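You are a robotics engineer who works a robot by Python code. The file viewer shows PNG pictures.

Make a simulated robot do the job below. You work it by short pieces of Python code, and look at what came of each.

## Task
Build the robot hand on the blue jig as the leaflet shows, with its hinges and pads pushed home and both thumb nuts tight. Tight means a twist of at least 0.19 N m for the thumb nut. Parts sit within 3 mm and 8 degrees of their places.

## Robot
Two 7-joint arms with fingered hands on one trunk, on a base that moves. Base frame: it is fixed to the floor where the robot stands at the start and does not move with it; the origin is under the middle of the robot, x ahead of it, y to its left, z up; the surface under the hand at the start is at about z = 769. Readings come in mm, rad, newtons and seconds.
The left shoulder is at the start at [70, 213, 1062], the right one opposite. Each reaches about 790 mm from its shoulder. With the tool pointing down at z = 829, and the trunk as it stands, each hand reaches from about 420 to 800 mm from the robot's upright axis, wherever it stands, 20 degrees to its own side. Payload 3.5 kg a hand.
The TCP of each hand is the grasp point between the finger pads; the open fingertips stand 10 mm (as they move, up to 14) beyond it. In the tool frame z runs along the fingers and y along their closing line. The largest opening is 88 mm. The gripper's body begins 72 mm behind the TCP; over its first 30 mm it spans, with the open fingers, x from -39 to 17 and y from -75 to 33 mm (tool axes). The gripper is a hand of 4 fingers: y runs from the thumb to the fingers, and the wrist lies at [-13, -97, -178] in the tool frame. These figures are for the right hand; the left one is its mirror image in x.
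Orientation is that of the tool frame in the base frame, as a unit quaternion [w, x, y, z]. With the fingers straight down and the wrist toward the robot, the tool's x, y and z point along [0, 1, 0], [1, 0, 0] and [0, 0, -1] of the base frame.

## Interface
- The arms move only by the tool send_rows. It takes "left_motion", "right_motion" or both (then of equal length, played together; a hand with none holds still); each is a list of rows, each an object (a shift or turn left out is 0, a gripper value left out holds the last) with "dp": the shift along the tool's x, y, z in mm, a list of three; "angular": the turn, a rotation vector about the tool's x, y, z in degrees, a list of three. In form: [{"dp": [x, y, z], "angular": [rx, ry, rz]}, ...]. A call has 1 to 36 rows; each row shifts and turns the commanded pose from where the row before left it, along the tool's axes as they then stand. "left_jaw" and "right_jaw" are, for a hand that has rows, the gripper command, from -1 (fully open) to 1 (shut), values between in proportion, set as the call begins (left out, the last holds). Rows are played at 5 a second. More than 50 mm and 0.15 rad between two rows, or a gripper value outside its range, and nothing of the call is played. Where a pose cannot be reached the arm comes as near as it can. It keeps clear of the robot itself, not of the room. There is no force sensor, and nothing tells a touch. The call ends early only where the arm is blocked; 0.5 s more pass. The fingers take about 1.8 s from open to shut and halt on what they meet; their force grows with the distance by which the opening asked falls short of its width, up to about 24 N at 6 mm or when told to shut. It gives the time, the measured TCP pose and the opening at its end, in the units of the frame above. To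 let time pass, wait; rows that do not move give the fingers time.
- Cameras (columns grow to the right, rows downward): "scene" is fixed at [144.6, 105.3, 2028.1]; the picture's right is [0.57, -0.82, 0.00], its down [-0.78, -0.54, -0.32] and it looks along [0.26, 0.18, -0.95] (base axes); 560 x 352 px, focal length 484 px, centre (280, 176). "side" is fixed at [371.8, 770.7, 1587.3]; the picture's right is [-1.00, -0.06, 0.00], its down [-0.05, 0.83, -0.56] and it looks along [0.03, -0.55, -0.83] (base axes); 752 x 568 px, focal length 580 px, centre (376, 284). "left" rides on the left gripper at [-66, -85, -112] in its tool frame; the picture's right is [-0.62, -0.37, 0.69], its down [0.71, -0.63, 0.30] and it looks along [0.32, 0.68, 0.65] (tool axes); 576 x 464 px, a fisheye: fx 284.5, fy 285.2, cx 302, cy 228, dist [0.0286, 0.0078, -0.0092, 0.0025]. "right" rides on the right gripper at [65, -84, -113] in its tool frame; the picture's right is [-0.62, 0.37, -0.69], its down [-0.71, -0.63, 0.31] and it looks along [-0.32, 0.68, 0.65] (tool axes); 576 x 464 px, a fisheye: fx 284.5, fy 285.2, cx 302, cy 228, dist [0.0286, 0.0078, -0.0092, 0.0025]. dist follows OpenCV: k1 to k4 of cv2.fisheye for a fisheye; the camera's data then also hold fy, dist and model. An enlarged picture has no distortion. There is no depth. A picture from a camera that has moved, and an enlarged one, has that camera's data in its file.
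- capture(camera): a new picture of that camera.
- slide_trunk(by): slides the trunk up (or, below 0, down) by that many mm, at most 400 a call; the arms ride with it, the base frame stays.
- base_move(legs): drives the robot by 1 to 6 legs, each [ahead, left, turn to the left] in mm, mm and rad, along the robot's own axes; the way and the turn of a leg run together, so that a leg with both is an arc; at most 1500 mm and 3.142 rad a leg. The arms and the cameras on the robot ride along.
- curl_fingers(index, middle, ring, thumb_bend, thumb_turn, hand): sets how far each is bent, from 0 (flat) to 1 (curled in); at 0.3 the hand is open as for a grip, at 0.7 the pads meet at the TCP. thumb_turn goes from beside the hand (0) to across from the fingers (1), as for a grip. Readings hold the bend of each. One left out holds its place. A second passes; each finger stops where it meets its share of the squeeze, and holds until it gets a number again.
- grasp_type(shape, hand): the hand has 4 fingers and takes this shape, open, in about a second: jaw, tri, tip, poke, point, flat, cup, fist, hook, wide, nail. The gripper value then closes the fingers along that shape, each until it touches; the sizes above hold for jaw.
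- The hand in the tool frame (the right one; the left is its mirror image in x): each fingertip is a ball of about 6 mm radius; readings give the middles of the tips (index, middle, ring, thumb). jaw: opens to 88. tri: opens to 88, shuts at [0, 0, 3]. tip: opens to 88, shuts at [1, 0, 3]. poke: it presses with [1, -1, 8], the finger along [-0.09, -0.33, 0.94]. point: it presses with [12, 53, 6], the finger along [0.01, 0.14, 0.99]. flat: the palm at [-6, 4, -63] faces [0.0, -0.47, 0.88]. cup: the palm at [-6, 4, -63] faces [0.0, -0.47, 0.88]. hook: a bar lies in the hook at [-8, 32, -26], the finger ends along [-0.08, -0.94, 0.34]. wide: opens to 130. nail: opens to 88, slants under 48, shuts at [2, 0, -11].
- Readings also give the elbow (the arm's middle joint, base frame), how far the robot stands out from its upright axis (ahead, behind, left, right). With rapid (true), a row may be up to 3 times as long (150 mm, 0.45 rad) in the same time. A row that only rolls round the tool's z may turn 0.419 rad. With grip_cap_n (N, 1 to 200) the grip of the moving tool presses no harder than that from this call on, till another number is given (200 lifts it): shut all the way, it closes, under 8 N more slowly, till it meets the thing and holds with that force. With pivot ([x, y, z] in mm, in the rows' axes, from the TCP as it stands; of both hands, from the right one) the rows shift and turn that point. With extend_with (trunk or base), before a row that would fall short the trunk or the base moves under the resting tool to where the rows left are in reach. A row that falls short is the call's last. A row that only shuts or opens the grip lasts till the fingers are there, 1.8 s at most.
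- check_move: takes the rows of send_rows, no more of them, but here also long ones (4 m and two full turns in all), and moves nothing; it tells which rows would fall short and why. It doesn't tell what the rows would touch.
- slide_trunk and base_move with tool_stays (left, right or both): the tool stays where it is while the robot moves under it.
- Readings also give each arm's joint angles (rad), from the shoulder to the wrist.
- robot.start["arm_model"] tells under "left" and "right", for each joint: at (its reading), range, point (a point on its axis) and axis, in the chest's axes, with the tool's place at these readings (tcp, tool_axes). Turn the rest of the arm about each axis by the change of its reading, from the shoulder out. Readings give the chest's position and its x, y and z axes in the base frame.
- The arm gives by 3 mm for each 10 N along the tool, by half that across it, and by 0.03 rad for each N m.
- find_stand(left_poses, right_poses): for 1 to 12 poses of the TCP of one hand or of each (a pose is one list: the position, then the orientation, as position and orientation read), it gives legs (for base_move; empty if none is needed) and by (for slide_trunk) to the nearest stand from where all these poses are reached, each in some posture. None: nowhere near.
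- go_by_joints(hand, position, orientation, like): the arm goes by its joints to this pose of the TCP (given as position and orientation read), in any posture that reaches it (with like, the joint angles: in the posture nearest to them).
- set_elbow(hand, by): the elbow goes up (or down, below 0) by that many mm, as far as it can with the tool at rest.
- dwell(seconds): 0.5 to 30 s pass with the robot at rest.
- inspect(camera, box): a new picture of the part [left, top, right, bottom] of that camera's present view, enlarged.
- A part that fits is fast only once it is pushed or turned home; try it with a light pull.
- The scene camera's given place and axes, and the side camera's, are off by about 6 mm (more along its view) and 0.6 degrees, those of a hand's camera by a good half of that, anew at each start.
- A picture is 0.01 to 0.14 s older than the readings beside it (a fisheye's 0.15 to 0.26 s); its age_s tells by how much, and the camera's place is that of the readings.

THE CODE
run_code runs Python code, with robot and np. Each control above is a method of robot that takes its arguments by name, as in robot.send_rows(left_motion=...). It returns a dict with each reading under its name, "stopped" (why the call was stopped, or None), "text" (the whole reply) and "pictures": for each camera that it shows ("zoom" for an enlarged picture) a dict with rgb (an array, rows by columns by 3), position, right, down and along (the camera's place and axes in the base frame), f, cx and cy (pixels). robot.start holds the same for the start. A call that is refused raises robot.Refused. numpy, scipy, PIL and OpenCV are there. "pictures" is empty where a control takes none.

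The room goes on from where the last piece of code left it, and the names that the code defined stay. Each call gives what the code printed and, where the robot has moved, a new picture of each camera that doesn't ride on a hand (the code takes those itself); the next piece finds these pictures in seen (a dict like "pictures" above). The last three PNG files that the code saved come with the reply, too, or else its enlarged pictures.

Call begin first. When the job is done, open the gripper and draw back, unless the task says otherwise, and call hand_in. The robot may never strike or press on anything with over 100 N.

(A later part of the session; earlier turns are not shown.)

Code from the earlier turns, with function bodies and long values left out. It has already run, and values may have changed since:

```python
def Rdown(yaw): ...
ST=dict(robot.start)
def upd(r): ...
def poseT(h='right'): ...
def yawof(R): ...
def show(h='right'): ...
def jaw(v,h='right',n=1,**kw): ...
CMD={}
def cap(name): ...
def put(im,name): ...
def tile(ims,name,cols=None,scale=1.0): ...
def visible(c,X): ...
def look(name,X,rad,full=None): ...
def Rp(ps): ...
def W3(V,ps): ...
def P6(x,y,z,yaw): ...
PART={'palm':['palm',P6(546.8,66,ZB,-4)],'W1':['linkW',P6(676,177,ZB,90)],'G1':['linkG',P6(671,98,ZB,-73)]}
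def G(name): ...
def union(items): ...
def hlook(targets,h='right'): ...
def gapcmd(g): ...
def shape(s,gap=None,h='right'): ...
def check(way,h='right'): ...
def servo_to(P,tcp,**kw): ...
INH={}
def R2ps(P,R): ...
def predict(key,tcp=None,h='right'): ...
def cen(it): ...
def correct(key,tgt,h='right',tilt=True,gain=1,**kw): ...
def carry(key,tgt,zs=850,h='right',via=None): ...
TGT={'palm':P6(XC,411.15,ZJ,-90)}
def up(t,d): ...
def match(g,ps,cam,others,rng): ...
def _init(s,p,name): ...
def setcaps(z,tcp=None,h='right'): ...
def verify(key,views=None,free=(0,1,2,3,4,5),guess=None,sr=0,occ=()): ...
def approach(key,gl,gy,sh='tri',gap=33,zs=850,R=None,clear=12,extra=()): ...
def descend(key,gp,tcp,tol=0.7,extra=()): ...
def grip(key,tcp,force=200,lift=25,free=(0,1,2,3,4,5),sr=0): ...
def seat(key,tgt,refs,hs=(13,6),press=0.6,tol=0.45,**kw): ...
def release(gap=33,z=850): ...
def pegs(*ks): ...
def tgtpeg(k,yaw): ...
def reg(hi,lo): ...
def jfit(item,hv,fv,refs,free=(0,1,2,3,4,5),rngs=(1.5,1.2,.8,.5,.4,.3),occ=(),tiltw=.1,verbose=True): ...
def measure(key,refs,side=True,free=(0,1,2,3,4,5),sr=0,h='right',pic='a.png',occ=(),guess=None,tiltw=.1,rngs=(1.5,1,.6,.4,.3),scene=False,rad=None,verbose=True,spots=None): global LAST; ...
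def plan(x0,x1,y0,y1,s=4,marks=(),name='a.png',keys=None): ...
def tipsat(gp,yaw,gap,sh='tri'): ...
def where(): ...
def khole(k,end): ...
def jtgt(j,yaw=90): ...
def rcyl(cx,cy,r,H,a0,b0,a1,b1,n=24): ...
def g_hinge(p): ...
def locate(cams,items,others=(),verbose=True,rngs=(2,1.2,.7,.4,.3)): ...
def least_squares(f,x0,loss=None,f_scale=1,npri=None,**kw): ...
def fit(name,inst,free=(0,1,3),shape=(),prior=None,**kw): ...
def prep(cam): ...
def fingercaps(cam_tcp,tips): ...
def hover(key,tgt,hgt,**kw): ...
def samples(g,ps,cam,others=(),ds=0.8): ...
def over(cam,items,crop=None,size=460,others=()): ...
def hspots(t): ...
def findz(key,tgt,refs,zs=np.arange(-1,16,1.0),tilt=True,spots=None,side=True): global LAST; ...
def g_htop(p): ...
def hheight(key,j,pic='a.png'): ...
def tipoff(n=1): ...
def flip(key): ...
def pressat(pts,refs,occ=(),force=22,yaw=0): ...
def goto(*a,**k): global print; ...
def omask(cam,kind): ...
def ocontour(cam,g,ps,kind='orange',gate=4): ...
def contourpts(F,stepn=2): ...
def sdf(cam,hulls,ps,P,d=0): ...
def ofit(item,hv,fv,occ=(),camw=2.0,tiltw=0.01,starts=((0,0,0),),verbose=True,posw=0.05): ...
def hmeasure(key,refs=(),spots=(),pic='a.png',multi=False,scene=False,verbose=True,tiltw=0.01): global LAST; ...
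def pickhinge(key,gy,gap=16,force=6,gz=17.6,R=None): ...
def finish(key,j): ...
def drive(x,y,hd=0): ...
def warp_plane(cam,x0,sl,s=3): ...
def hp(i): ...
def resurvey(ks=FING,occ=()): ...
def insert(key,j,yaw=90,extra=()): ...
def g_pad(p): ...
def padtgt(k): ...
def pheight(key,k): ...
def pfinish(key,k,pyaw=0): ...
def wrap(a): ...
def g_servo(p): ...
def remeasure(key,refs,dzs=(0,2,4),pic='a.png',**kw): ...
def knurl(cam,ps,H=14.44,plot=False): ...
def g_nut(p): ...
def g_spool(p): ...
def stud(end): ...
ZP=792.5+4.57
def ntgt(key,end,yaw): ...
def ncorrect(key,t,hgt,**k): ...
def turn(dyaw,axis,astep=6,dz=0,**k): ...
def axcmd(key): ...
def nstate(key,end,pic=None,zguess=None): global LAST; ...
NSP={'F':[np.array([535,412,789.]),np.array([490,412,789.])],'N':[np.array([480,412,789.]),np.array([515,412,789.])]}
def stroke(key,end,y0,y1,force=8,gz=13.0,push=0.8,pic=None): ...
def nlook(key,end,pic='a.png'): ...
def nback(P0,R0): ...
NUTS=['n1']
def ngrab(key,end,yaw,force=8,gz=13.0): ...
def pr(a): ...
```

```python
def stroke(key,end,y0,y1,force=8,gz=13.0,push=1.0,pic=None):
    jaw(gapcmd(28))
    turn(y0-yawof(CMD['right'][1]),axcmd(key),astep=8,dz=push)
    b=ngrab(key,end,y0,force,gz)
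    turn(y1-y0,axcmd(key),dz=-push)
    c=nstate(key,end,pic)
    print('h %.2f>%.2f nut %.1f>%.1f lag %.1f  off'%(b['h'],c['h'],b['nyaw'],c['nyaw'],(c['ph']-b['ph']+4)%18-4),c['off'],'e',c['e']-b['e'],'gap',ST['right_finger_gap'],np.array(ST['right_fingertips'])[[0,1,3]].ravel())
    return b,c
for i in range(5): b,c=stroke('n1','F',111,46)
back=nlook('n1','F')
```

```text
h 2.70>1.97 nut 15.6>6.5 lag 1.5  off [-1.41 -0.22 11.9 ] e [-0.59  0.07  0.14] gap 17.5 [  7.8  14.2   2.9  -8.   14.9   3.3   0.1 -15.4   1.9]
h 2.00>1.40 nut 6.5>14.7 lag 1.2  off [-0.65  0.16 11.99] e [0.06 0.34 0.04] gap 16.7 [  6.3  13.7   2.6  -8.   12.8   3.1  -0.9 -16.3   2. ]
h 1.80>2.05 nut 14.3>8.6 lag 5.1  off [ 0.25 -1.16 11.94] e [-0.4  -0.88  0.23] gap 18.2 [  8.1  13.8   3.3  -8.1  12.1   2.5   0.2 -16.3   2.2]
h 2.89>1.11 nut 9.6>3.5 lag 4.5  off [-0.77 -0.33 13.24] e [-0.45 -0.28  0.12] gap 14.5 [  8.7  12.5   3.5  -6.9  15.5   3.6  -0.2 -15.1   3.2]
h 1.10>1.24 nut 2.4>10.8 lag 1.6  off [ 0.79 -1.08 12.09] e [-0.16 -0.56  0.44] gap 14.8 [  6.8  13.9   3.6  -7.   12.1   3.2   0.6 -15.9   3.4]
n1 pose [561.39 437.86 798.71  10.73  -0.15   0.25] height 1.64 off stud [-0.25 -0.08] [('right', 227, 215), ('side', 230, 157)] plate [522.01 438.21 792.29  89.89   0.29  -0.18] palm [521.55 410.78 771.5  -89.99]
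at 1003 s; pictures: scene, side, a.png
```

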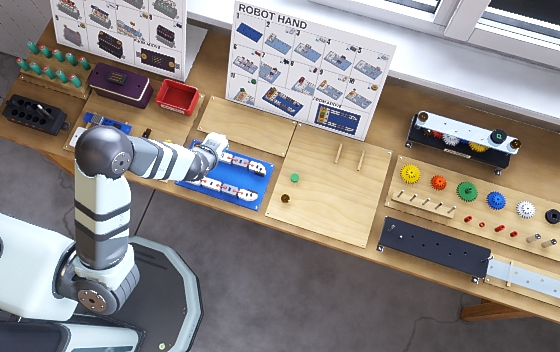

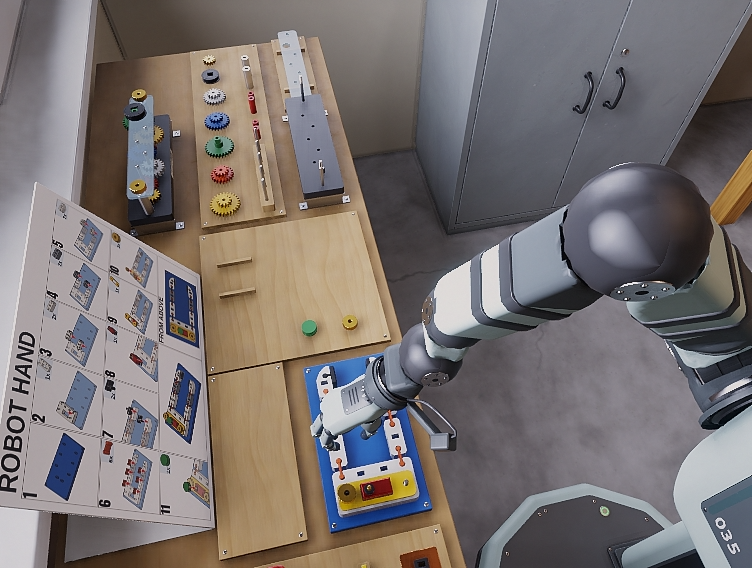

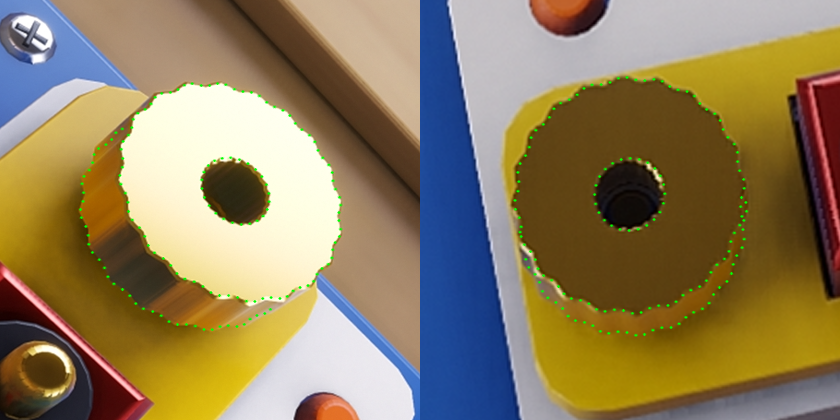

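```python
b=ngrab('n1','F',111);turn(-65,axcmd('n1'),dz=-1);nstate('n1','F')
for i in range(6): b,c=stroke('n1','F',111,46)
back=nlook('n1','F')
```

```text
h 1.82>1.53 nut 4.6>17.9 lag 6.0  off [-0.97  0.32 12.05] e [-0.26  0.02  0.49] gap 17.2 [  8.6  11.7   3.1  -6.3  12.6   2.8   0.  -15.7   1.7]
h 0.57>-0.18 nut 16.1>10.0 lag 4.7  off [ 0.41  0.55 13.07] e [ 0.25  0.52 -0.97] gap 16.3 [  7.3  13.1   2.9  -6.8  11.4   3.   -1.  -15.9   1.4]
h 1.09>1.07 nut 9.2>1.5 lag 3.4  off [-0.5  -0.17 11.31] e [-0.19 -0.52  0.4 ] gap 15.0 [  8.1  12.1   4.   -7.5  13.4   3.8  -0.4 -16.2   1.8]
h 1.16>0.30 nut 1.8>9.2 lag 0.5  off [-0.92 -0.35 12.03] e [-0.8   0.42  0.4 ] gap 15.3 [  6.6  14.2   2.6  -7.4  13.1   4.4  -0.5 -14.9   3.4]
h 0.53>-0.09 nut 8.4>2.9 lag 5.1  off [-0.7  -0.93 12.37] e [-0.22  0.03  0.07] gap 16.8 [  6.9  14.7   4.6  -8.1  13.7   3.5   0.1 -15.3   1.4]
h 0.42>2.15 nut 2.1>17.0 lag 7.9  off [ 1.24 -0.01 10.56] e [1.11 0.43 0.17] gap 17.0 [  6.5  12.3   2.7  -8.2  14.7   2.8   0.3 -15.4   1.7]
n1 pose [561.53 437.83 797.55  -4.94   0.31   0.33] height 0.48 off stud [-0.22 -0.03] [('right', 228, 218), ('side', 229, 154)] plate [522.24 438.2  792.36  89.76   0.29   0.02] palm [521.55 410.86 771.5  -90.21]
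at 1075 s; pictures: scene, side, a.png
```

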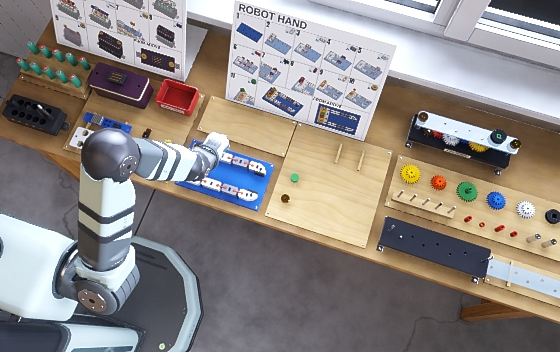

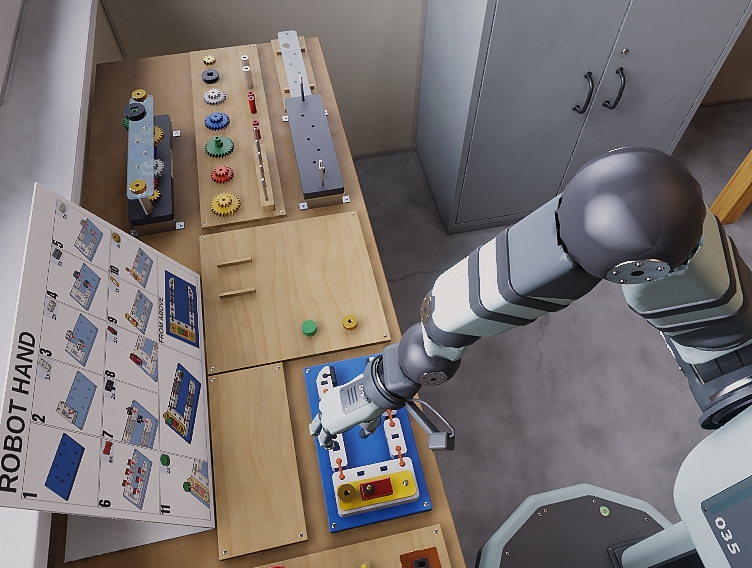

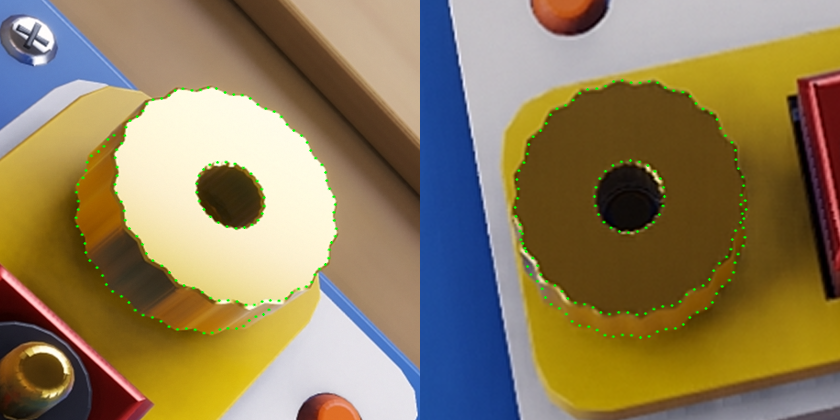

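```python
goto([540,350,865],70);drive(30,440)
ps=PART['n2'][1];s=look('side',ps[:3]+[0,0,8],30);best=None
for dy in(0,4.5,9,13.5):
    a=ps.copy();a[3]=dy;q=fit('nut',[[a,[s]]],rngs=(1,.6,.3),verbose=False)
    if best is None or q[0][2]>best[0]: best=(q[0][2],a)
ps[:]=best[1];print(best)
gp,tcp,Z=approach('n2',[0,0,13.2],95,gap=34)
tcp,Z=descend('n2',gp,tcp,tol=0.9)
key='n2';INH[key]=(tcp[1].T@(PART[key][1][:3]-tcp[0]),tcp[1].T@Rp(PART[key][1]))
jaw(1,grip_cap_n=8);rr=upd(robot.dwell(seconds=1));print(rr['right_fingertips'])
goto(dP=[0,0,20],step=5,settle=3)
measure('n2',[],tiltw=.02,rngs=(2.5,2,1.5,1,.6,.4),pic=None,side=False)
goto([None,None,865],step=12);goto([490,220,865],125)
drive(25,640)
t=TGT['n2']=ntgt('n2','N',133)
refs=[PART['plate'],PART['palm']];kw=dict(tiltw=.03,side=False,rngs=(2,1.5,1,.6,.4),spots=[np.array([480,412,789.]),np.array([510,412,789.])],occ=[PART['h1'],PART['h2'],PART['servo'],PART['n1']])
carry('n2',up(t,16),zs=865);ps=measure('n2',refs,pic=None,**kw)
for i in range(3):
    ncorrect('n2',t,10);ps=measure('n2',refs,**kw)
    if np.linalg.norm(ps[:2]-t[:2])<0.6 and np.abs(ps[4:]).max()<1.5:break
print(t)
```

```text
at [ 30.31 434.37  -0.  ]
(213, array([506.09, 167.65, 768.4 ,  13.55,   0.  ,   0.  ]))
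every row is in reach
locate [-0.26 -1.63 -0.77] [(144, 131)] TCP [506.56 165.62 799.41] yaw 94.20 tcp-cmd [ 0.46 -2.02 -1.29]
locate [ 0.11 -1.52 -0.56] [(132, 120)] TCP [505.66 168.   798.09] yaw 94.28 tcp-cmd [ 0.03 -1.67 -0.9 ]
locate [-0.3   0.04  0.13] [(144, 130)] TCP [506.3  167.92 782.52] yaw 94.20 tcp-cmd [ 0.24 -1.4   0.03]
locate [ 0.51 -1.16 -0.05] [(141, 124)] TCP [506.32 168.07 781.25] yaw 94.23 tcp-cmd [ 0.46 -0.98 -0.32]
[[6.5, 13.3, 4.6], [-6.8, 14.0, 2.7], [-21.1, -5.7, -54.8], [-0.9, -16.2, 1.9]]
nut [505.48 168.24 788.71  15.11  -1.88  -2.67] cam [-0.  0. -0.] [-0.  0. -0.] ri133/153
   in hand [-1.18  0.63 13.09] tcp-cmd [-1.62 -1.38  0.22] gap 16.8
at [ 24.22 636.92   0.  ]
nut [482.97 438.5  811.59  53.17   1.05   0.8 ] cam [-0.03 -0.14  0.12] [ 0.42 -0.14 -0.19] ri121/139 ri*71/84 ri*193/244 ri*230/276
   in hand [-1.27  0.81 13.32] tcp-cmd [ 1.28  0.17 -1.24] gap 16.1
nut [481.1  438.   807.97  53.12   0.31   0.1 ] cam [-0.01 -0.16  0.11] [ 0.53 -0.05 -0.04] ri122/139 ri*67/84 ri*220/254 ri*207/273
   in hand [-1.25  0.72 13.25] tcp-cmd [ 0.82  0.   -0.43] gap 16.1
[481.55 438.15 797.07  53.8    0.     0.  ]
at 1100 s; pictures: scene, side, a.png
```

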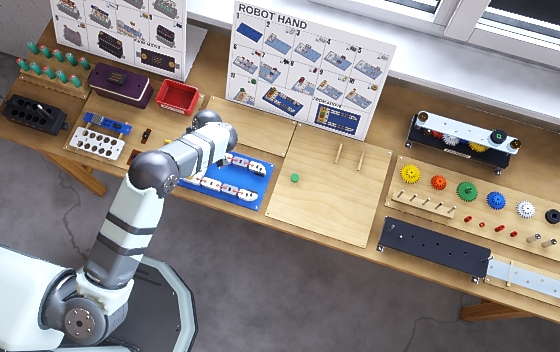

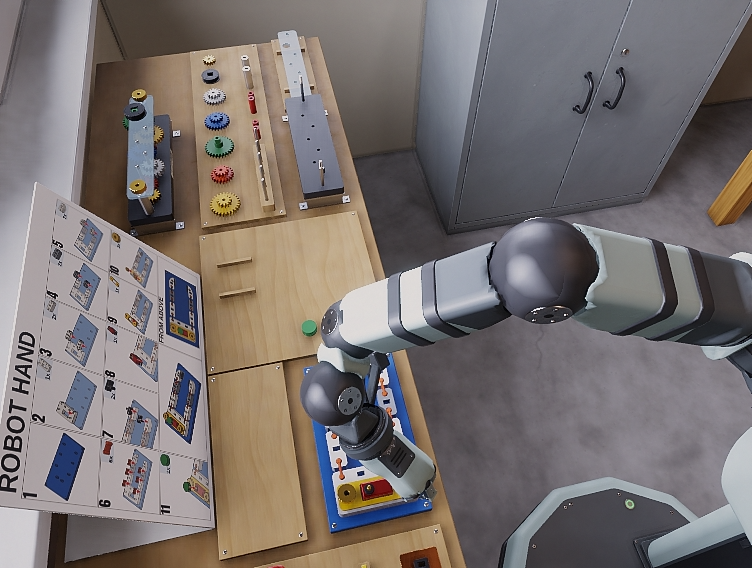

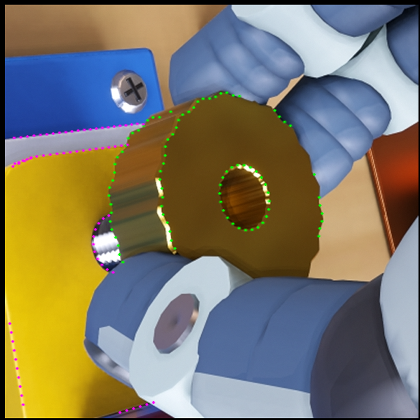

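```python
d=t[:2]-ps[:2];goto(dP=[d[0]*.7,d[1]*.7,t[2]+5.5-ps[2]],step=1.5,settle=3);ps=measure('n2',refs,**kw);e0=LAST[0][0].tcp[0][2]-CMD['right'][0][2]
assert ps[2]-ZP<6.5 and np.abs(ps[4:]).max()<4
for i in range(4):
    goto(dP=[0,0,-1.5],settle=3);ps=measure('n2',refs,**kw);e=LAST[0][0].tcp[0][2]-CMD['right'][0][2];print('   height %.2f'%(ps[2]-ZP))
    if e-e0>1.3: break
assert ps[2]-ZP<4.3
NUTS=['n1','n2']
turn(-62,axcmd('n2'));pr(nstate('n2','N','a.png'))
```

```text
nut [481.48 438.19 802.35  53.1    0.07  -0.13] cam [-0.05 -0.11  0.16] [ 0.31 -0.2  -0.07] ri123/140 ri*86/98 ri*223/238 ri*237/272
   in hand [-1.22  0.64 13.16] tcp-cmd [ 0.82  0.22 -0.74] gap 16.1
nut [481.42 439.19 799.41  53.01  -0.08   0.19] cam [-0.02  0.25 -0.39] [ 0.21  0.01 -0.21] ri123/144 ri*87/95 ri*203/237 ri*168/270
   in hand [-1.28  0.74 13.25] tcp-cmd [ 0.82  1.14 -2.07] gap 16.1
   height 2.34
nut [481.08 439.41 798.11  53.04   0.15   0.17] cam [-0.    0.13 -0.06] [ 0.19 -0.03 -0.32] ri117/136 ri*72/86 ri*192/238 ri*178/268
   in hand [-1.53  0.75 12.96] tcp-cmd [ 0.28  1.19 -2.15] gap 16.2
   height 1.04
nut [481.   439.53 797.95  53.24   0.17   0.47] cam [ 0.01  0.2  -0.21] [ 0.06  0.02 -0.34] ri115/134 ri*72/86 ri*185/232 ri*170/266
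   in hand [-1.39  0.84 12.5 ] tcp-cmd [ 0.36  1.35 -1.28] gap 16.4
   height 0.88
nut [481.03 439.52 797.87  53.15   0.03   0.27] cam [-0.02  0.09  0.01] [ 0.01 -0.14 -0.44] ri121/139 ri*73/87 ri*188/234 ri*173/266
   in hand [-1.37  0.75 12.13] tcp-cmd [ 0.34  1.43 -0.23] gap 16.5
   height 0.80
yaw 70.6 nut 13.2 phase 14.6 h 3.08 sc 108 off [-1.08  0.27 10.78] e [1.05 0.69 0.66] [  7.5  11.5   3.4  -7.9  14.7   3.4  -0.6 -16.4   2.7]
at 1108 s; pictures: scene, side, a.png
```

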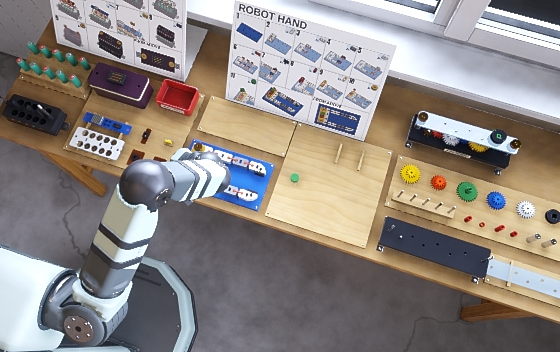

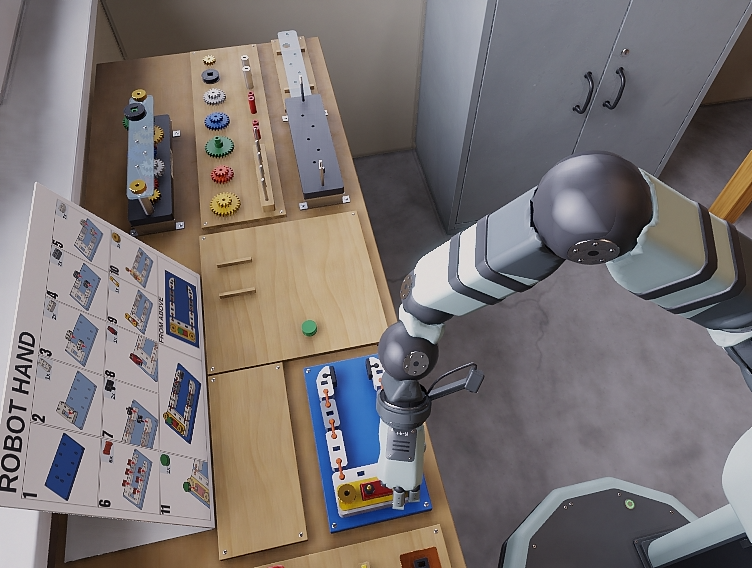

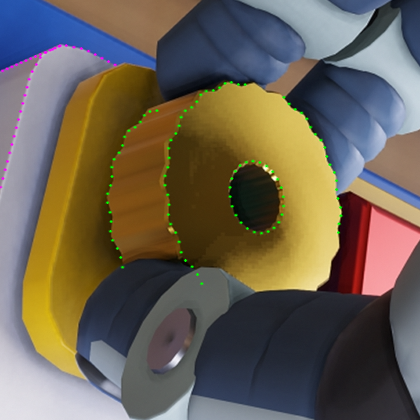

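```python
def stroke(key,end,y0,y1,force=8,gz=13.0,push=1.0,pic=None):
    jaw(gapcmd(28))
    turn(y0-yawof(CMD['right'][1]),axcmd(key),astep=8,dz=push)
    b=ngrab(key,end,y0,force,gz)
    turn(y1-y0,axcmd(key),dz=-push)
    c=nstate(key,end,pic)
    print('h %.2f>%.2f nut %.1f>%.1f lag %.1f  off'%(b['h'],c['h'],b['nyaw'],c['nyaw'],(c['ph']-b['ph']+4)%18-4),c['off'],'gap',ST['right_finger_gap'])
    return b,c
for i in range(7): b,c=stroke('n2','N',133,70)
back=nlook('n2','N')
```

```text
h 2.55>3.04 nut 12.9>11.3 lag 7.2  off [-1.7  -0.92 13.02] gap 16.9
h 2.41>2.70 nut 11.2>5.4 lag 3.1  off [-0.03 -0.36 13.19] gap 15.9
h 2.16>2.63 nut 5.6>16.1 lag 1.4  off [-0.49 -0.12 13.13] gap 16.1
h 2.38>2.31 nut 15.7>13.5 lag 6.5  off [-0.9  -0.19 11.71] gap 15.9
h 1.94>2.35 nut 13.7>7.4 lag 3.1  off [-0.48 -0.96 12.67] gap 14.6
h 1.83>2.31 nut 8.0>1.9 lag 3.0  off [-0.74 -1.33 13.68] gap 13.5
h 1.65>1.98 nut 1.3>14.5 lag 4.2  off [-0.01 -0.28 13.6 ] gap 17.2
n2 pose [481.36 437.64 799.15  14.68   0.37   0.15] height 2.08 off stud [-0.16 -0.02] [('right', 227, 214), ('side', 229, 154)] plate [522.21 438.24 792.76  90.08   0.37  -0.42] palm [521.99 411.07 771.5  -89.21]
at 1180 s; pictures: scene, side, a.png
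```

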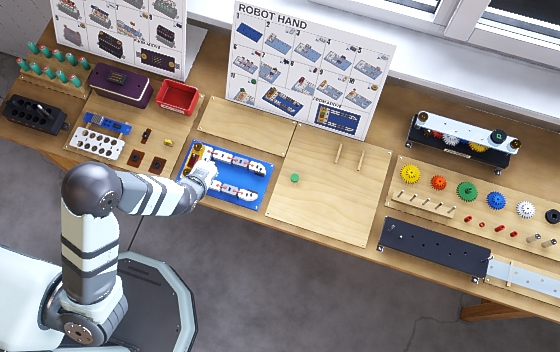

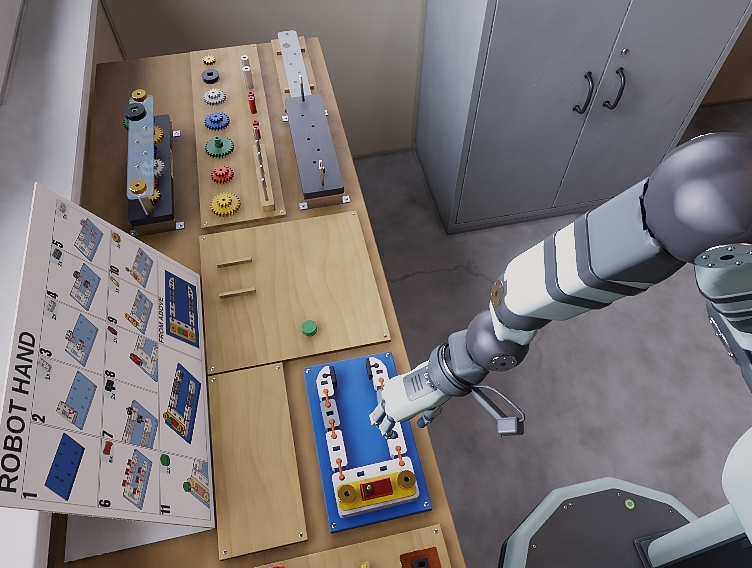

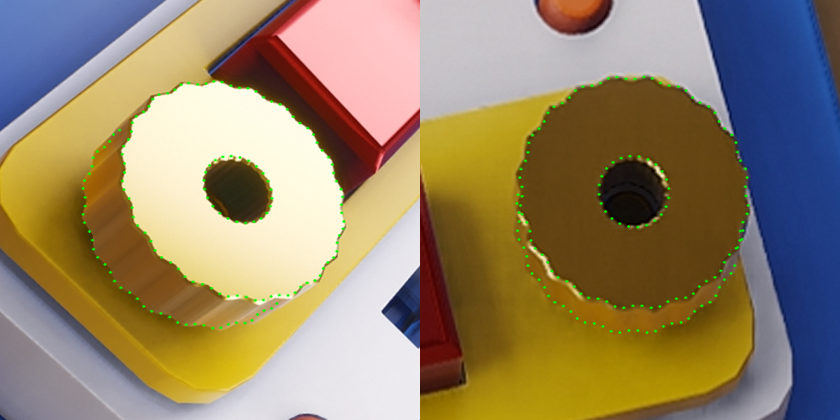

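```python
b=ngrab('n2','N',133);turn(-63,axcmd('n2'),dz=-1);nstate('n2','N')
for i in range(8): b,c=stroke('n2','N',133,70)
back=nlook('n2','N')
```

```text
h 1.40>1.67 nut 7.9>4.1 lag 5.2  off [ 0.61 -1.28 13.37] gap 17.7
h 1.26>1.66 nut 4.2>15.2 lag 1.8  off [-1.33 -0.81 13.31] gap 18.0
h 1.04>1.11 nut 15.2>9.3 lag 3.2  off [ 0.32  0.01 12.55] gap 17.3
h 0.98>1.11 nut 8.4>1.6 lag 2.2  off [-1.11 -0.99 12.98] gap 17.0
h 1.56>0.82 nut 1.5>16.2 lag 5.7  off [-0.98  0.16 11.8 ] gap 15.2
h 1.20>0.51 nut 16.3>8.9 lag 1.2  off [ 0.09 -0.9  11.41] gap 14.4
h 1.20>0.62 nut 9.1>3.8 lag 3.7  off [-0.19 -0.79 11.02] gap 17.9
h 0.30>0.51 nut 3.6>17.6 lag 5.2  off [-1.28 -0.74 12.76] gap 16.4
n2 pose [480.94 437.64 797.77  -0.25   0.36   0.08] height 0.70 off stud [-0.13  0.04] [('right', 229, 212), ('side', 229, 145)] plate [521.86 438.38 792.88  90.39   0.33  -0.25] palm [521.6  411.11 771.5  -89.09]
at 1274 s; pictures: scene, side, a.png
```

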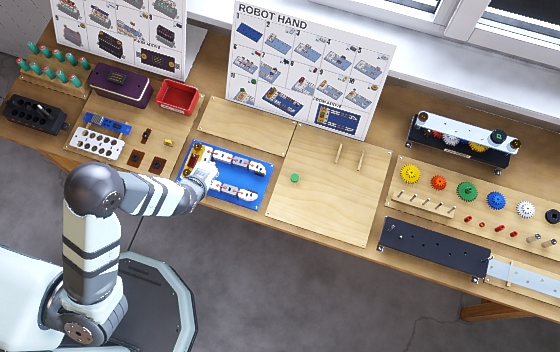

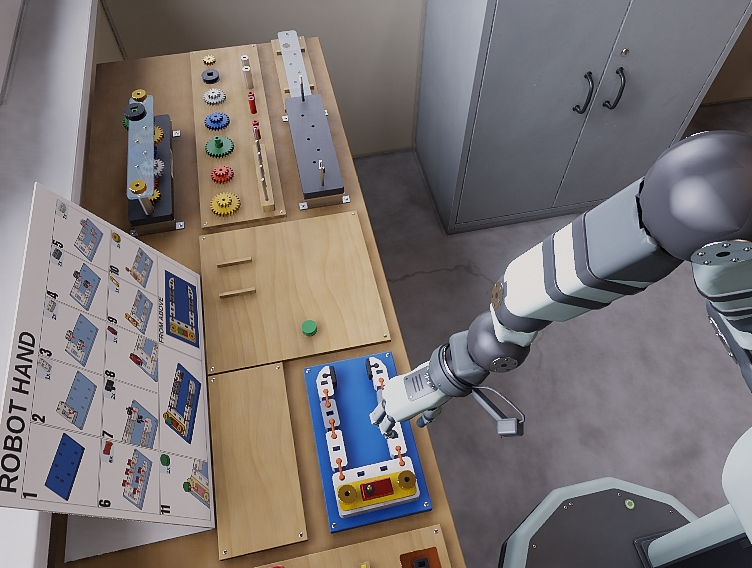

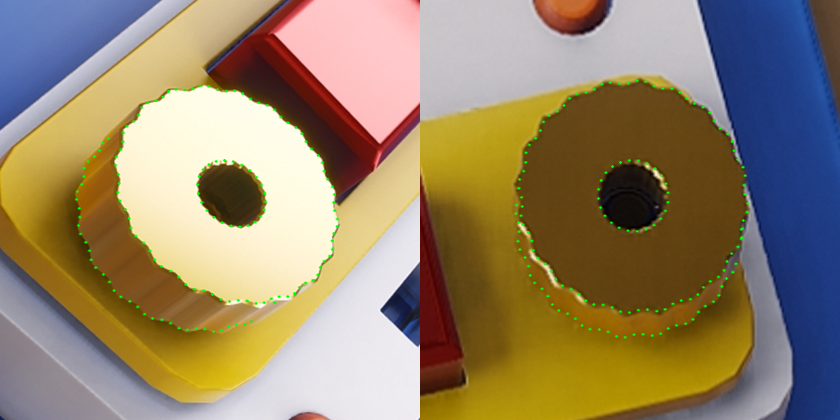

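```python
def nphase(key,end):
    # quick knurl reading from one close-up, with the pose free
    nm,ps=PART[key];c=cap('right');X=np.r_[stud(end)[:2],ZP+10];Z=[setcaps(look('right',X,20,c))];best=None;oth=[(G('servo'),PART['servo'][1])]
    p0=predict(key,Z[0].tcp);p0[4:]=0
    fit('nut',[[p0,Z]],free=(0,1,2),rngs=(2,1.2,.8),prior=[.3,.3,.3,0,0,0],others=oth,verbose=False)
    for dy in (0,4.5,9,13.5):
        a=p0.copy();a[3]=dy;fit('nut',[[a,Z]],free=(0,1,2,3),rngs=(.5,.3),prior=[.3,.3,.3,0,0,0],others=oth,verbose=False)
        m=match(G('nut'),a,Z[0],oth,.3);r=((Z[0].proj(W3(m['X'],a))-m['q'])*m['n']).sum(1)/m['sc'];sc=np.exp(-(r/.1)**2).sum()
        if best is None or sc>best[0]: best=(sc,a)
    global LAST;LAST=(Z,[])
    return best[1][3]%18,yawof(Z[0].tcp[1]),best[0]
def fine(key,end,y0,y1,force=8,gz=13.0,push=0.7,st=7,first=False):
    if not first:
        jaw(gapcmd(28));turn(y0-yawof(CMD['right'][1]),axcmd(key),astep=8,dz=push)
    b=ngrab(key,end,y0,force,gz);ax=axcmd(key);ph,yw,_=nphase(key,end);out=[];n=int(round((y0-y1)/st));tips=[]
    for i in range(n):
        turn(-st,ax,dz=-push*(i==0));p,y,sc=nphase(key,end);d=(ph-p+4)%18-4;out.append(d);ph=p;T=np.array(ST['right_fingertips']);tips.append(((T[0,0]+T[1,0])/2-T[3,0]))
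    print('force',force,'h %.2f'%b['h'],'nut steps',np.round(out,1),'sum %.0f of %d'%(sum(out),n*st),'phase %.1f'%ph,'shear',np.round(tips,1),'gap',ST['right_finger_gap'])
    return out
o=fine('n2','N',133,70,first=True)
for i in range(3):
    if sum(o[-3:])<10: break
    o=fine('n2','N',133,70)
pr(nstate('n2','N','a.png'))
```

```text
force 8 h 0.26 nut steps [5.4 6.6 7.6 7.3 7.2 8.4 6.3 5.6 6.8] sum 61 of 63 phase 10.3 shear [ 0.8  0.8 -0.9 -0.9 -0.9 -1.6 -0.9 -0.8  0.1] gap 16.8
force 8 h 0.74 nut steps [0.4 6.5 7.8 6.1 6.4 5.8 6.2 6.9 6.9] sum 53 of 63 phase 10.7 shear [ 1.3  1.5 -1.5 -0.9 -0.1  0.   0.3  0.3  0.3] gap 14.8
force 8 h 0.24 nut steps [3.3 6.7 7.8 7.  7.3 4.8 7.1 9.3 6. ] sum 59 of 63 phase 4.6 shear [ 1.1  0.8  0.5  0.2 -0.1  1.   0.4 -0.8  0.3] gap 17.3
force 8 h 0.46 nut steps [ 3.6  4.2  9.6  3.2  6.6  6.6  7.1  2.9 10. ] sum 54 of 63 phase 5.3 shear [ 0.6 -0.2 -2.4 -0.1  1.2  1.2  1.7  0.2 -1. ] gap 18.8
yaw 69.4 nut 5.6 phase 8.2 h 0.08 sc 90 off [-2.32 -1.14 13.7 ] e [ 1.54  0.73 -5.23] [  6.1  13.    3.2  -7.2  13.9   3.4   0.4 -15.7   1.6]
at 1345 s; pictures: scene, side, a.png
```

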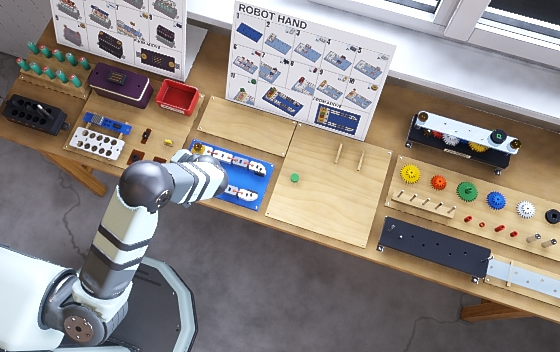

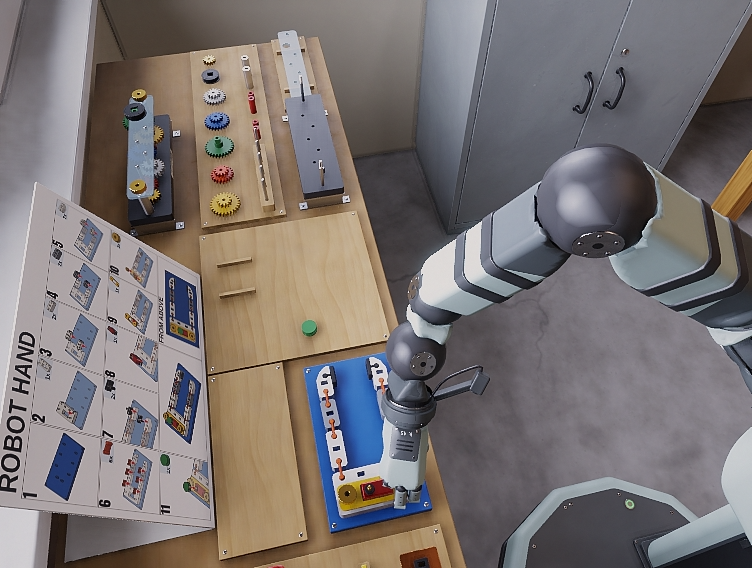

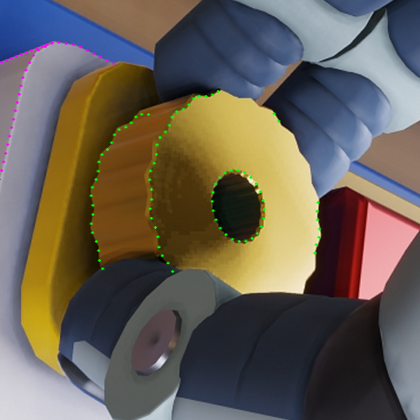

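```python
_ngrab=ngrab
def ngrab(key,end,yaw,force=8,gz=13.0):
    CMD['right'][0]=(poseT()[0]+cap('right').tcp[0])/2
    return _ngrab(key,end,yaw,force,gz)
for i in range(3):
    o=fine('n2','N',133,70)
    if sum(o[-3:])<10: break
pr(nstate('n2','N','a.png'))
```

```text
force 8 h -0.34 nut steps [3.7 7.1 8.3 7.2 6.8 6.4 6.8 8.  6.4] sum 61 of 63 phase 16.5 shear [ 0.2  0.2 -0.4 -0.4 -0.4 -0.2 -0.2  0.4 -0.3] gap 16.6
force 8 h -0.46 nut steps [ 1.3 10.6  8.1  3.8  6.6  8.5  3.6  7.   8.4] sum 58 of 63 phase 12.7 shear [ 0.6 -0.4 -1.4  1.4  0.8  0.8  0.9  1.   0.9] gap 14.8
force 8 h -0.01 nut steps [1.  6.8 5.7 7.9 5.9 5.2 3.2 8.4 6.6] sum 51 of 63 phase 16.0 shear [ 2.   0.2  0.1 -0.6 -0.6 -0.5  1.4 -0.8 -1.2] gap 16.5
yaw 69.4 nut 16.1 phase 0.6 h -0.73 sc 110 off [-2.86 -1.23 11.47] e [-1.87 -1.75 -0.7 ] [  7.   12.5   3.6  -8.1  16.2   3.    0.7 -14.5   2.6]
at 1396 s; pictures: scene, side, a.png
```

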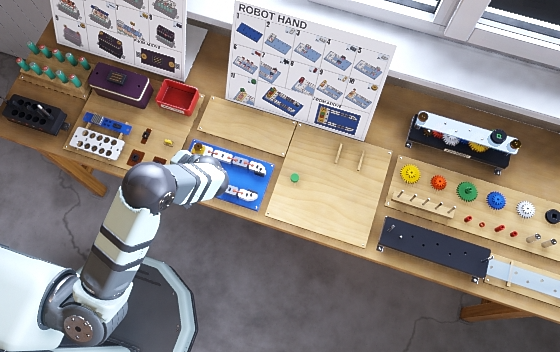

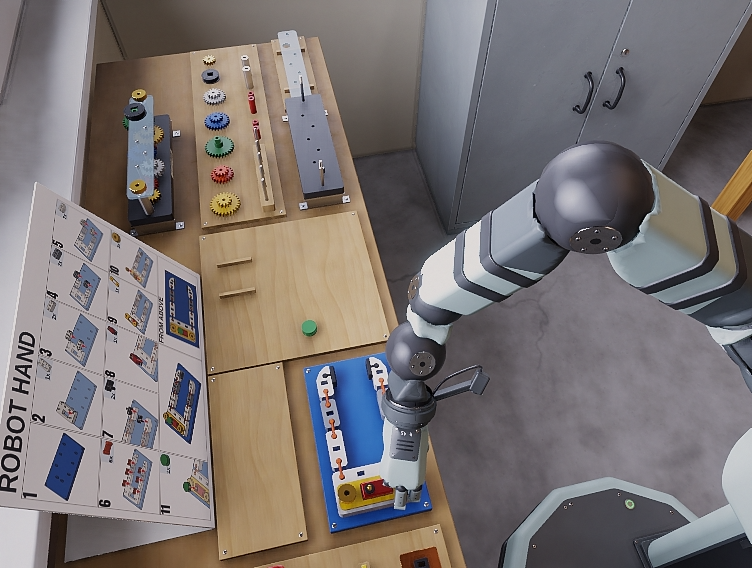

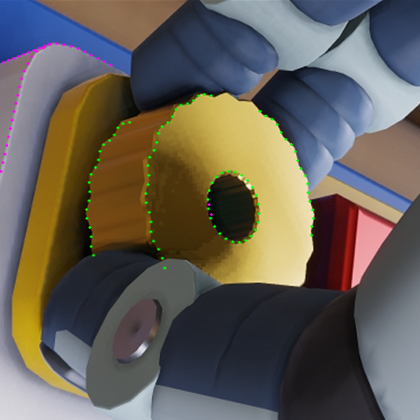

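```python
back=nlook('n2','N','b.png')
back=nlook('n1','F','a.png')
```

```text
n2 pose [481.46 437.88 796.61  16.99   0.74   0.03] height -0.46 off stud [-0.04  0.03] [('right', 229, 209), ('side', 228, 144)] plate [521.86 437.53 792.77  90.71   0.27  -0.92] palm [521.67 410.78 771.5  -89.88]
n1 pose [561.45 437.93 797.49  -4.56  -0.17   0.52] height 0.42 off stud [-0.25 -0.08] [('right', 228, 212), ('side', 229, 163)] plate [521.8  437.39 792.26  90.58   0.15  -0.56] palm [521.66 410.78 771.5  -89.88]
at 1404 s; pictures: scene, side, b.png, a.png
```

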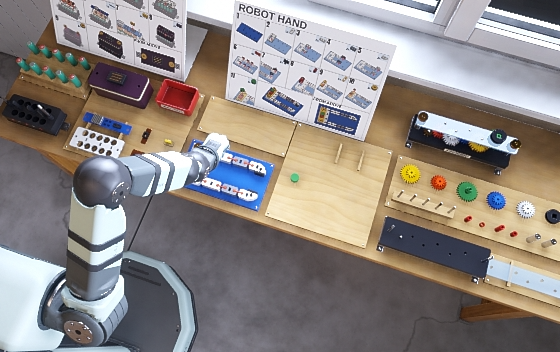

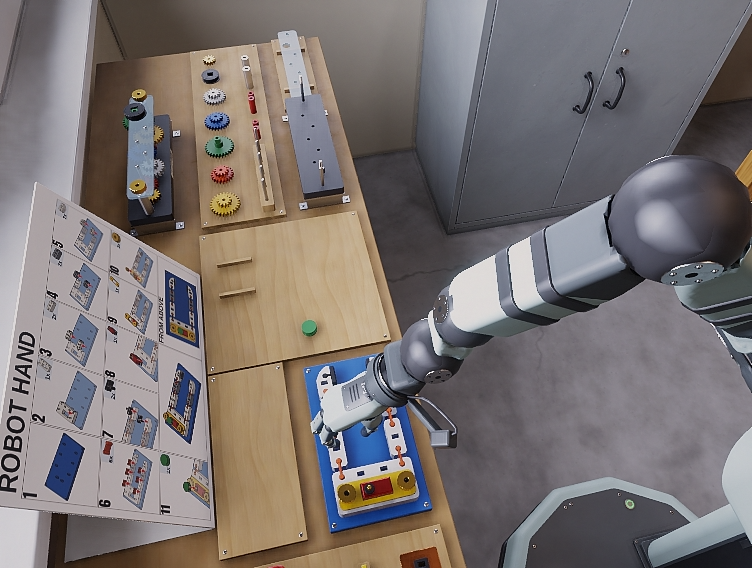

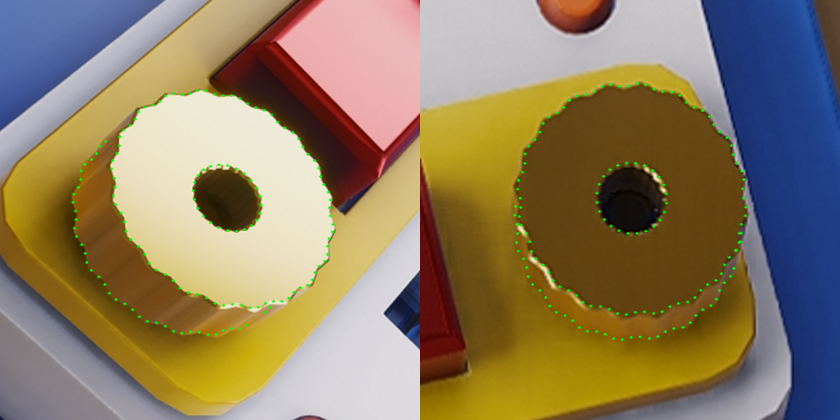

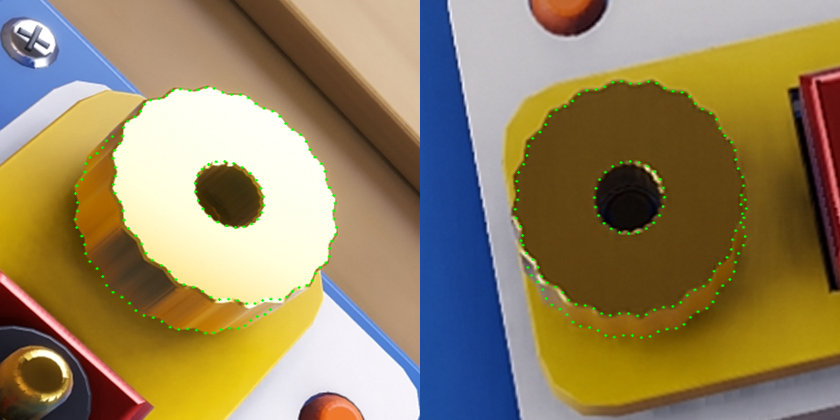

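```python
goto([540,380,850],60);drive(85,640)
o=fine('n1','F',110,47,first=True)
for i in range(4):
    if sum(o[-3:])<10: break
    o=fine('n1','F',110,47)
pr(nstate('n1','F','a.png'))
```

```text
at [ 85.48 639.62   0.  ]
force 8 h 0.44 nut steps [4.5 8.9 6.5 6.7 6.6 6.2 6.3 7.  6.2] sum 59 of 63 phase 8.6 shear [ 0.7 -0.6 -0.6 -0.6 -0.6 -0.6 -0.6 -0.6 -0.2] gap 16.8
force 8 h -0.16 nut steps [ 1.8  8.8  6.7  7.3 11.   0.7 10.1  6.6  7.4] sum 61 of 63 phase 1.8 shear [ 0.8  0.8  1.  -1.1 -0.3  1.3  0.1  0.3  0.3] gap 16.1
force 8 h -0.57 nut steps [0.1 7.  7.8 7.2 8.3 6.6 5.7 5.6 7.9] sum 56 of 63 phase 17.2 shear [ 0.9 -0.2  0.4  0.4  0.4  0.5 -0.5  1.8 -0.3] gap 14.7
force 8 h -0.37 nut steps [4.2 8.8 5.6 6.4 6.1 2.7 4.7 3.2 6.5] sum 48 of 63 phase 5.2 shear [1.  0.  0.2 0.  0.  0.6 0.8 1.2 1.2] gap 14.6
force 8 h -0.97 nut steps [2.6 7.4 7.2 5.4 4.4 1.1 6.3 3.4 5.8] sum 44 of 63 phase 16.1 shear [ 1.2  1.2  1.2  1.2  1.2 -0.3 -0.3 -0.  -0. ] gap 17.2
yaw 46.0 nut 16.0 phase 6.0 h 0.24 sc 94 off [-0.92  0.91 12.23] e [-1.54  0.05 -0.12] [  7.1  10.4   2.2  -7.7  13.1   3.3  -0.3 -16.8   1.8]
at 1493 s; pictures: scene, side, a.png
```

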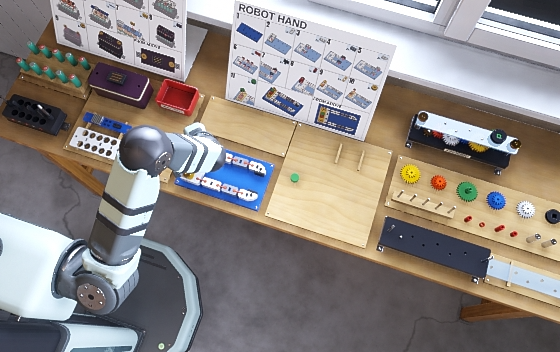

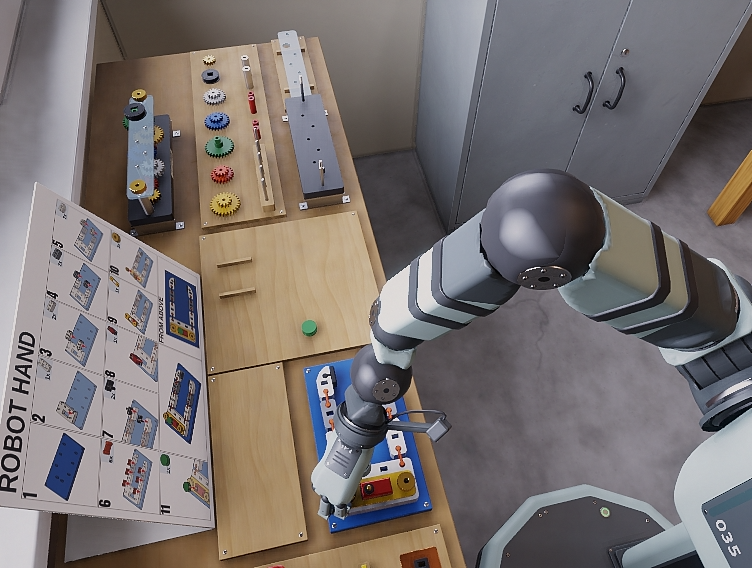

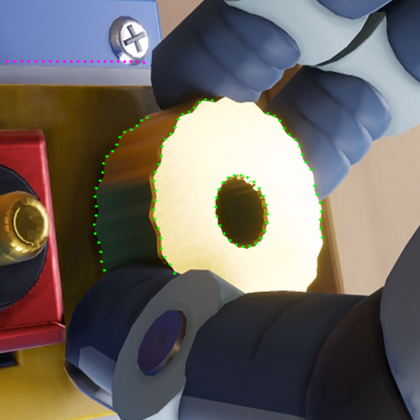

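```python
import inspect as I
show()
```

```text
T [562.18 439.58 809.4 ] yaw 46.11 tilt [-0.3  -0.75] gap 17.2 t 1493.3
at 1493 s; pictures: none, as the robot has not moved
```

```python
for i in range(2):
    o=fine('n1','F',110,47,force=14)
show()
print(ST.keys())
```

```text
force 14 h -1.15 nut steps [ 0.1  1.   5.2  7.4 12.4 -2.2  6.3  5.6  5.4] sum 41 of 63 phase 11.5 shear [ 0.4 -0.  -1.1  0.1  1.5  1.   1.   1.   1.2] gap 12.2
force 14 h -1.34 nut steps [0.1 0.8 0.4 5.4 5.2 5.1 3.6 5.  2.4] sum 28 of 63 phase 2.7 shear [ 1.6  2.2  2.2  0.   0.8  0.8  2.3 -0.4 -2.2] gap 14.9
T [561.23 440.99 809.7 ] yaw 46.00 tilt [-0.05 -0.77] gap 14.9 t 1526.7
dict_keys(['stopped', 'text', 't', 'left_position', 'left_orientation', 'left_finger_gap', 'left_shape', 'left_bend', 'left_fingertips', 'left_joint angles', 'left_elbow', 'right_position', 'right_orientation', 'right_finger_gap', 'right_shape', 'right_bend', 'right_fingertips', 'right_joint angles', 'right_elbow', 'trunk travel left (down, up)', 'robot x, y, heading', 'stands out', 'chest position', 'chest axes', 'pictures', 'arm_model', "right joints allow a turn about the tool's z of", 'right hand out of reach, approached as far as the arm can'])
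at 1527 s; pictures: scene, side, 3290_zoom.png, 3293_zoom.png, 3296_zoom.png
```

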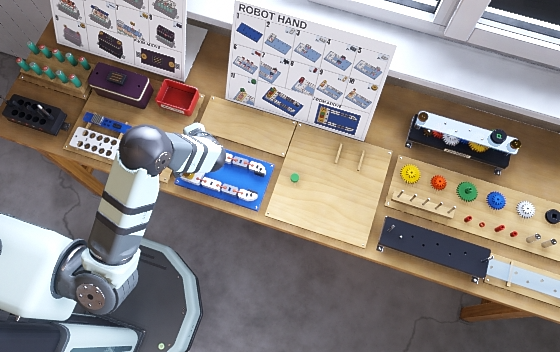

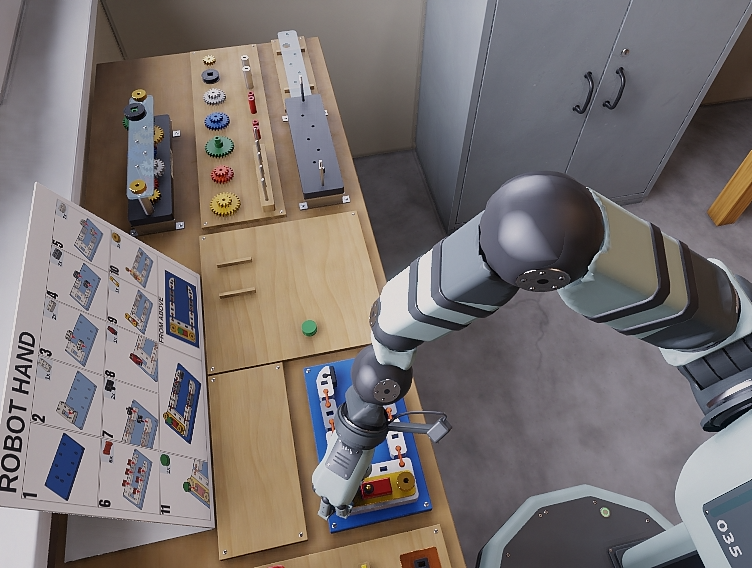

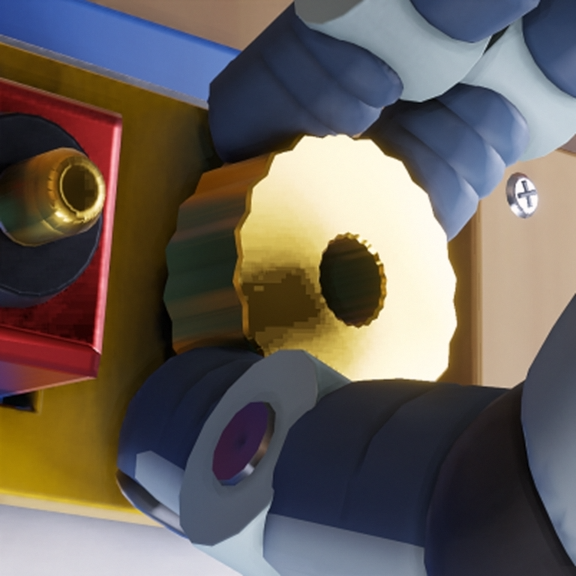

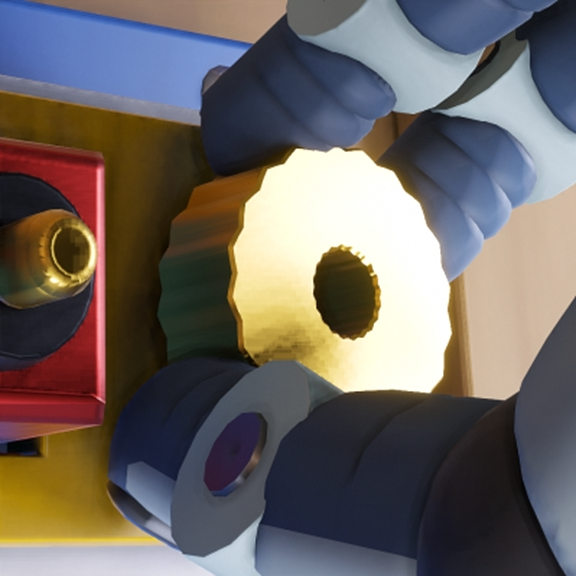

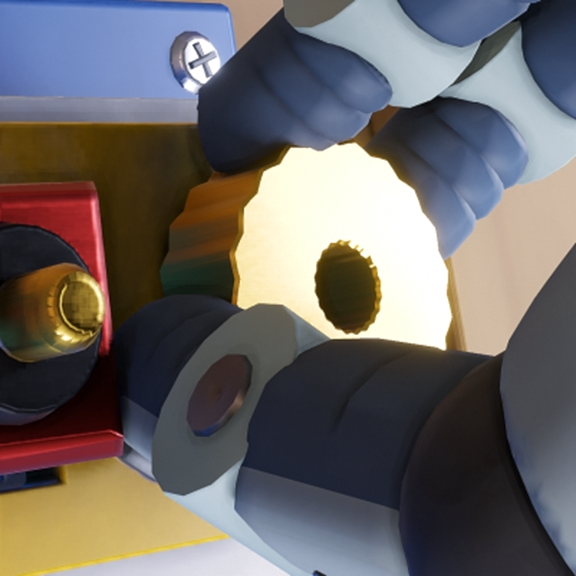

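```python
P0,R0=nlook('n1','F','a.png')
print(ST['right_bend'],np.round(ST['right_fingertips'],1))
```

```text
n1 pose [561.63 437.85 796.67   3.1    0.27   0.21] height -0.40 off stud [-0.22 -0.03] [('right', 226, 215), ('side', 230, 151)] plate [521.89 437.28 791.86  89.68  -0.    -0.14] palm [521.59 410.97 771.5  -90.33]
[0.56, 0.58, 0.95, 0.58, 1.0] [[  7.5  21.6   4.3]
 [ -7.8  19.9   3.2]
 [-20.1  -5.7 -47. ]
 [ -1.2 -21.    3.3]]
at 1531 s; pictures: scene, side, a.png
```

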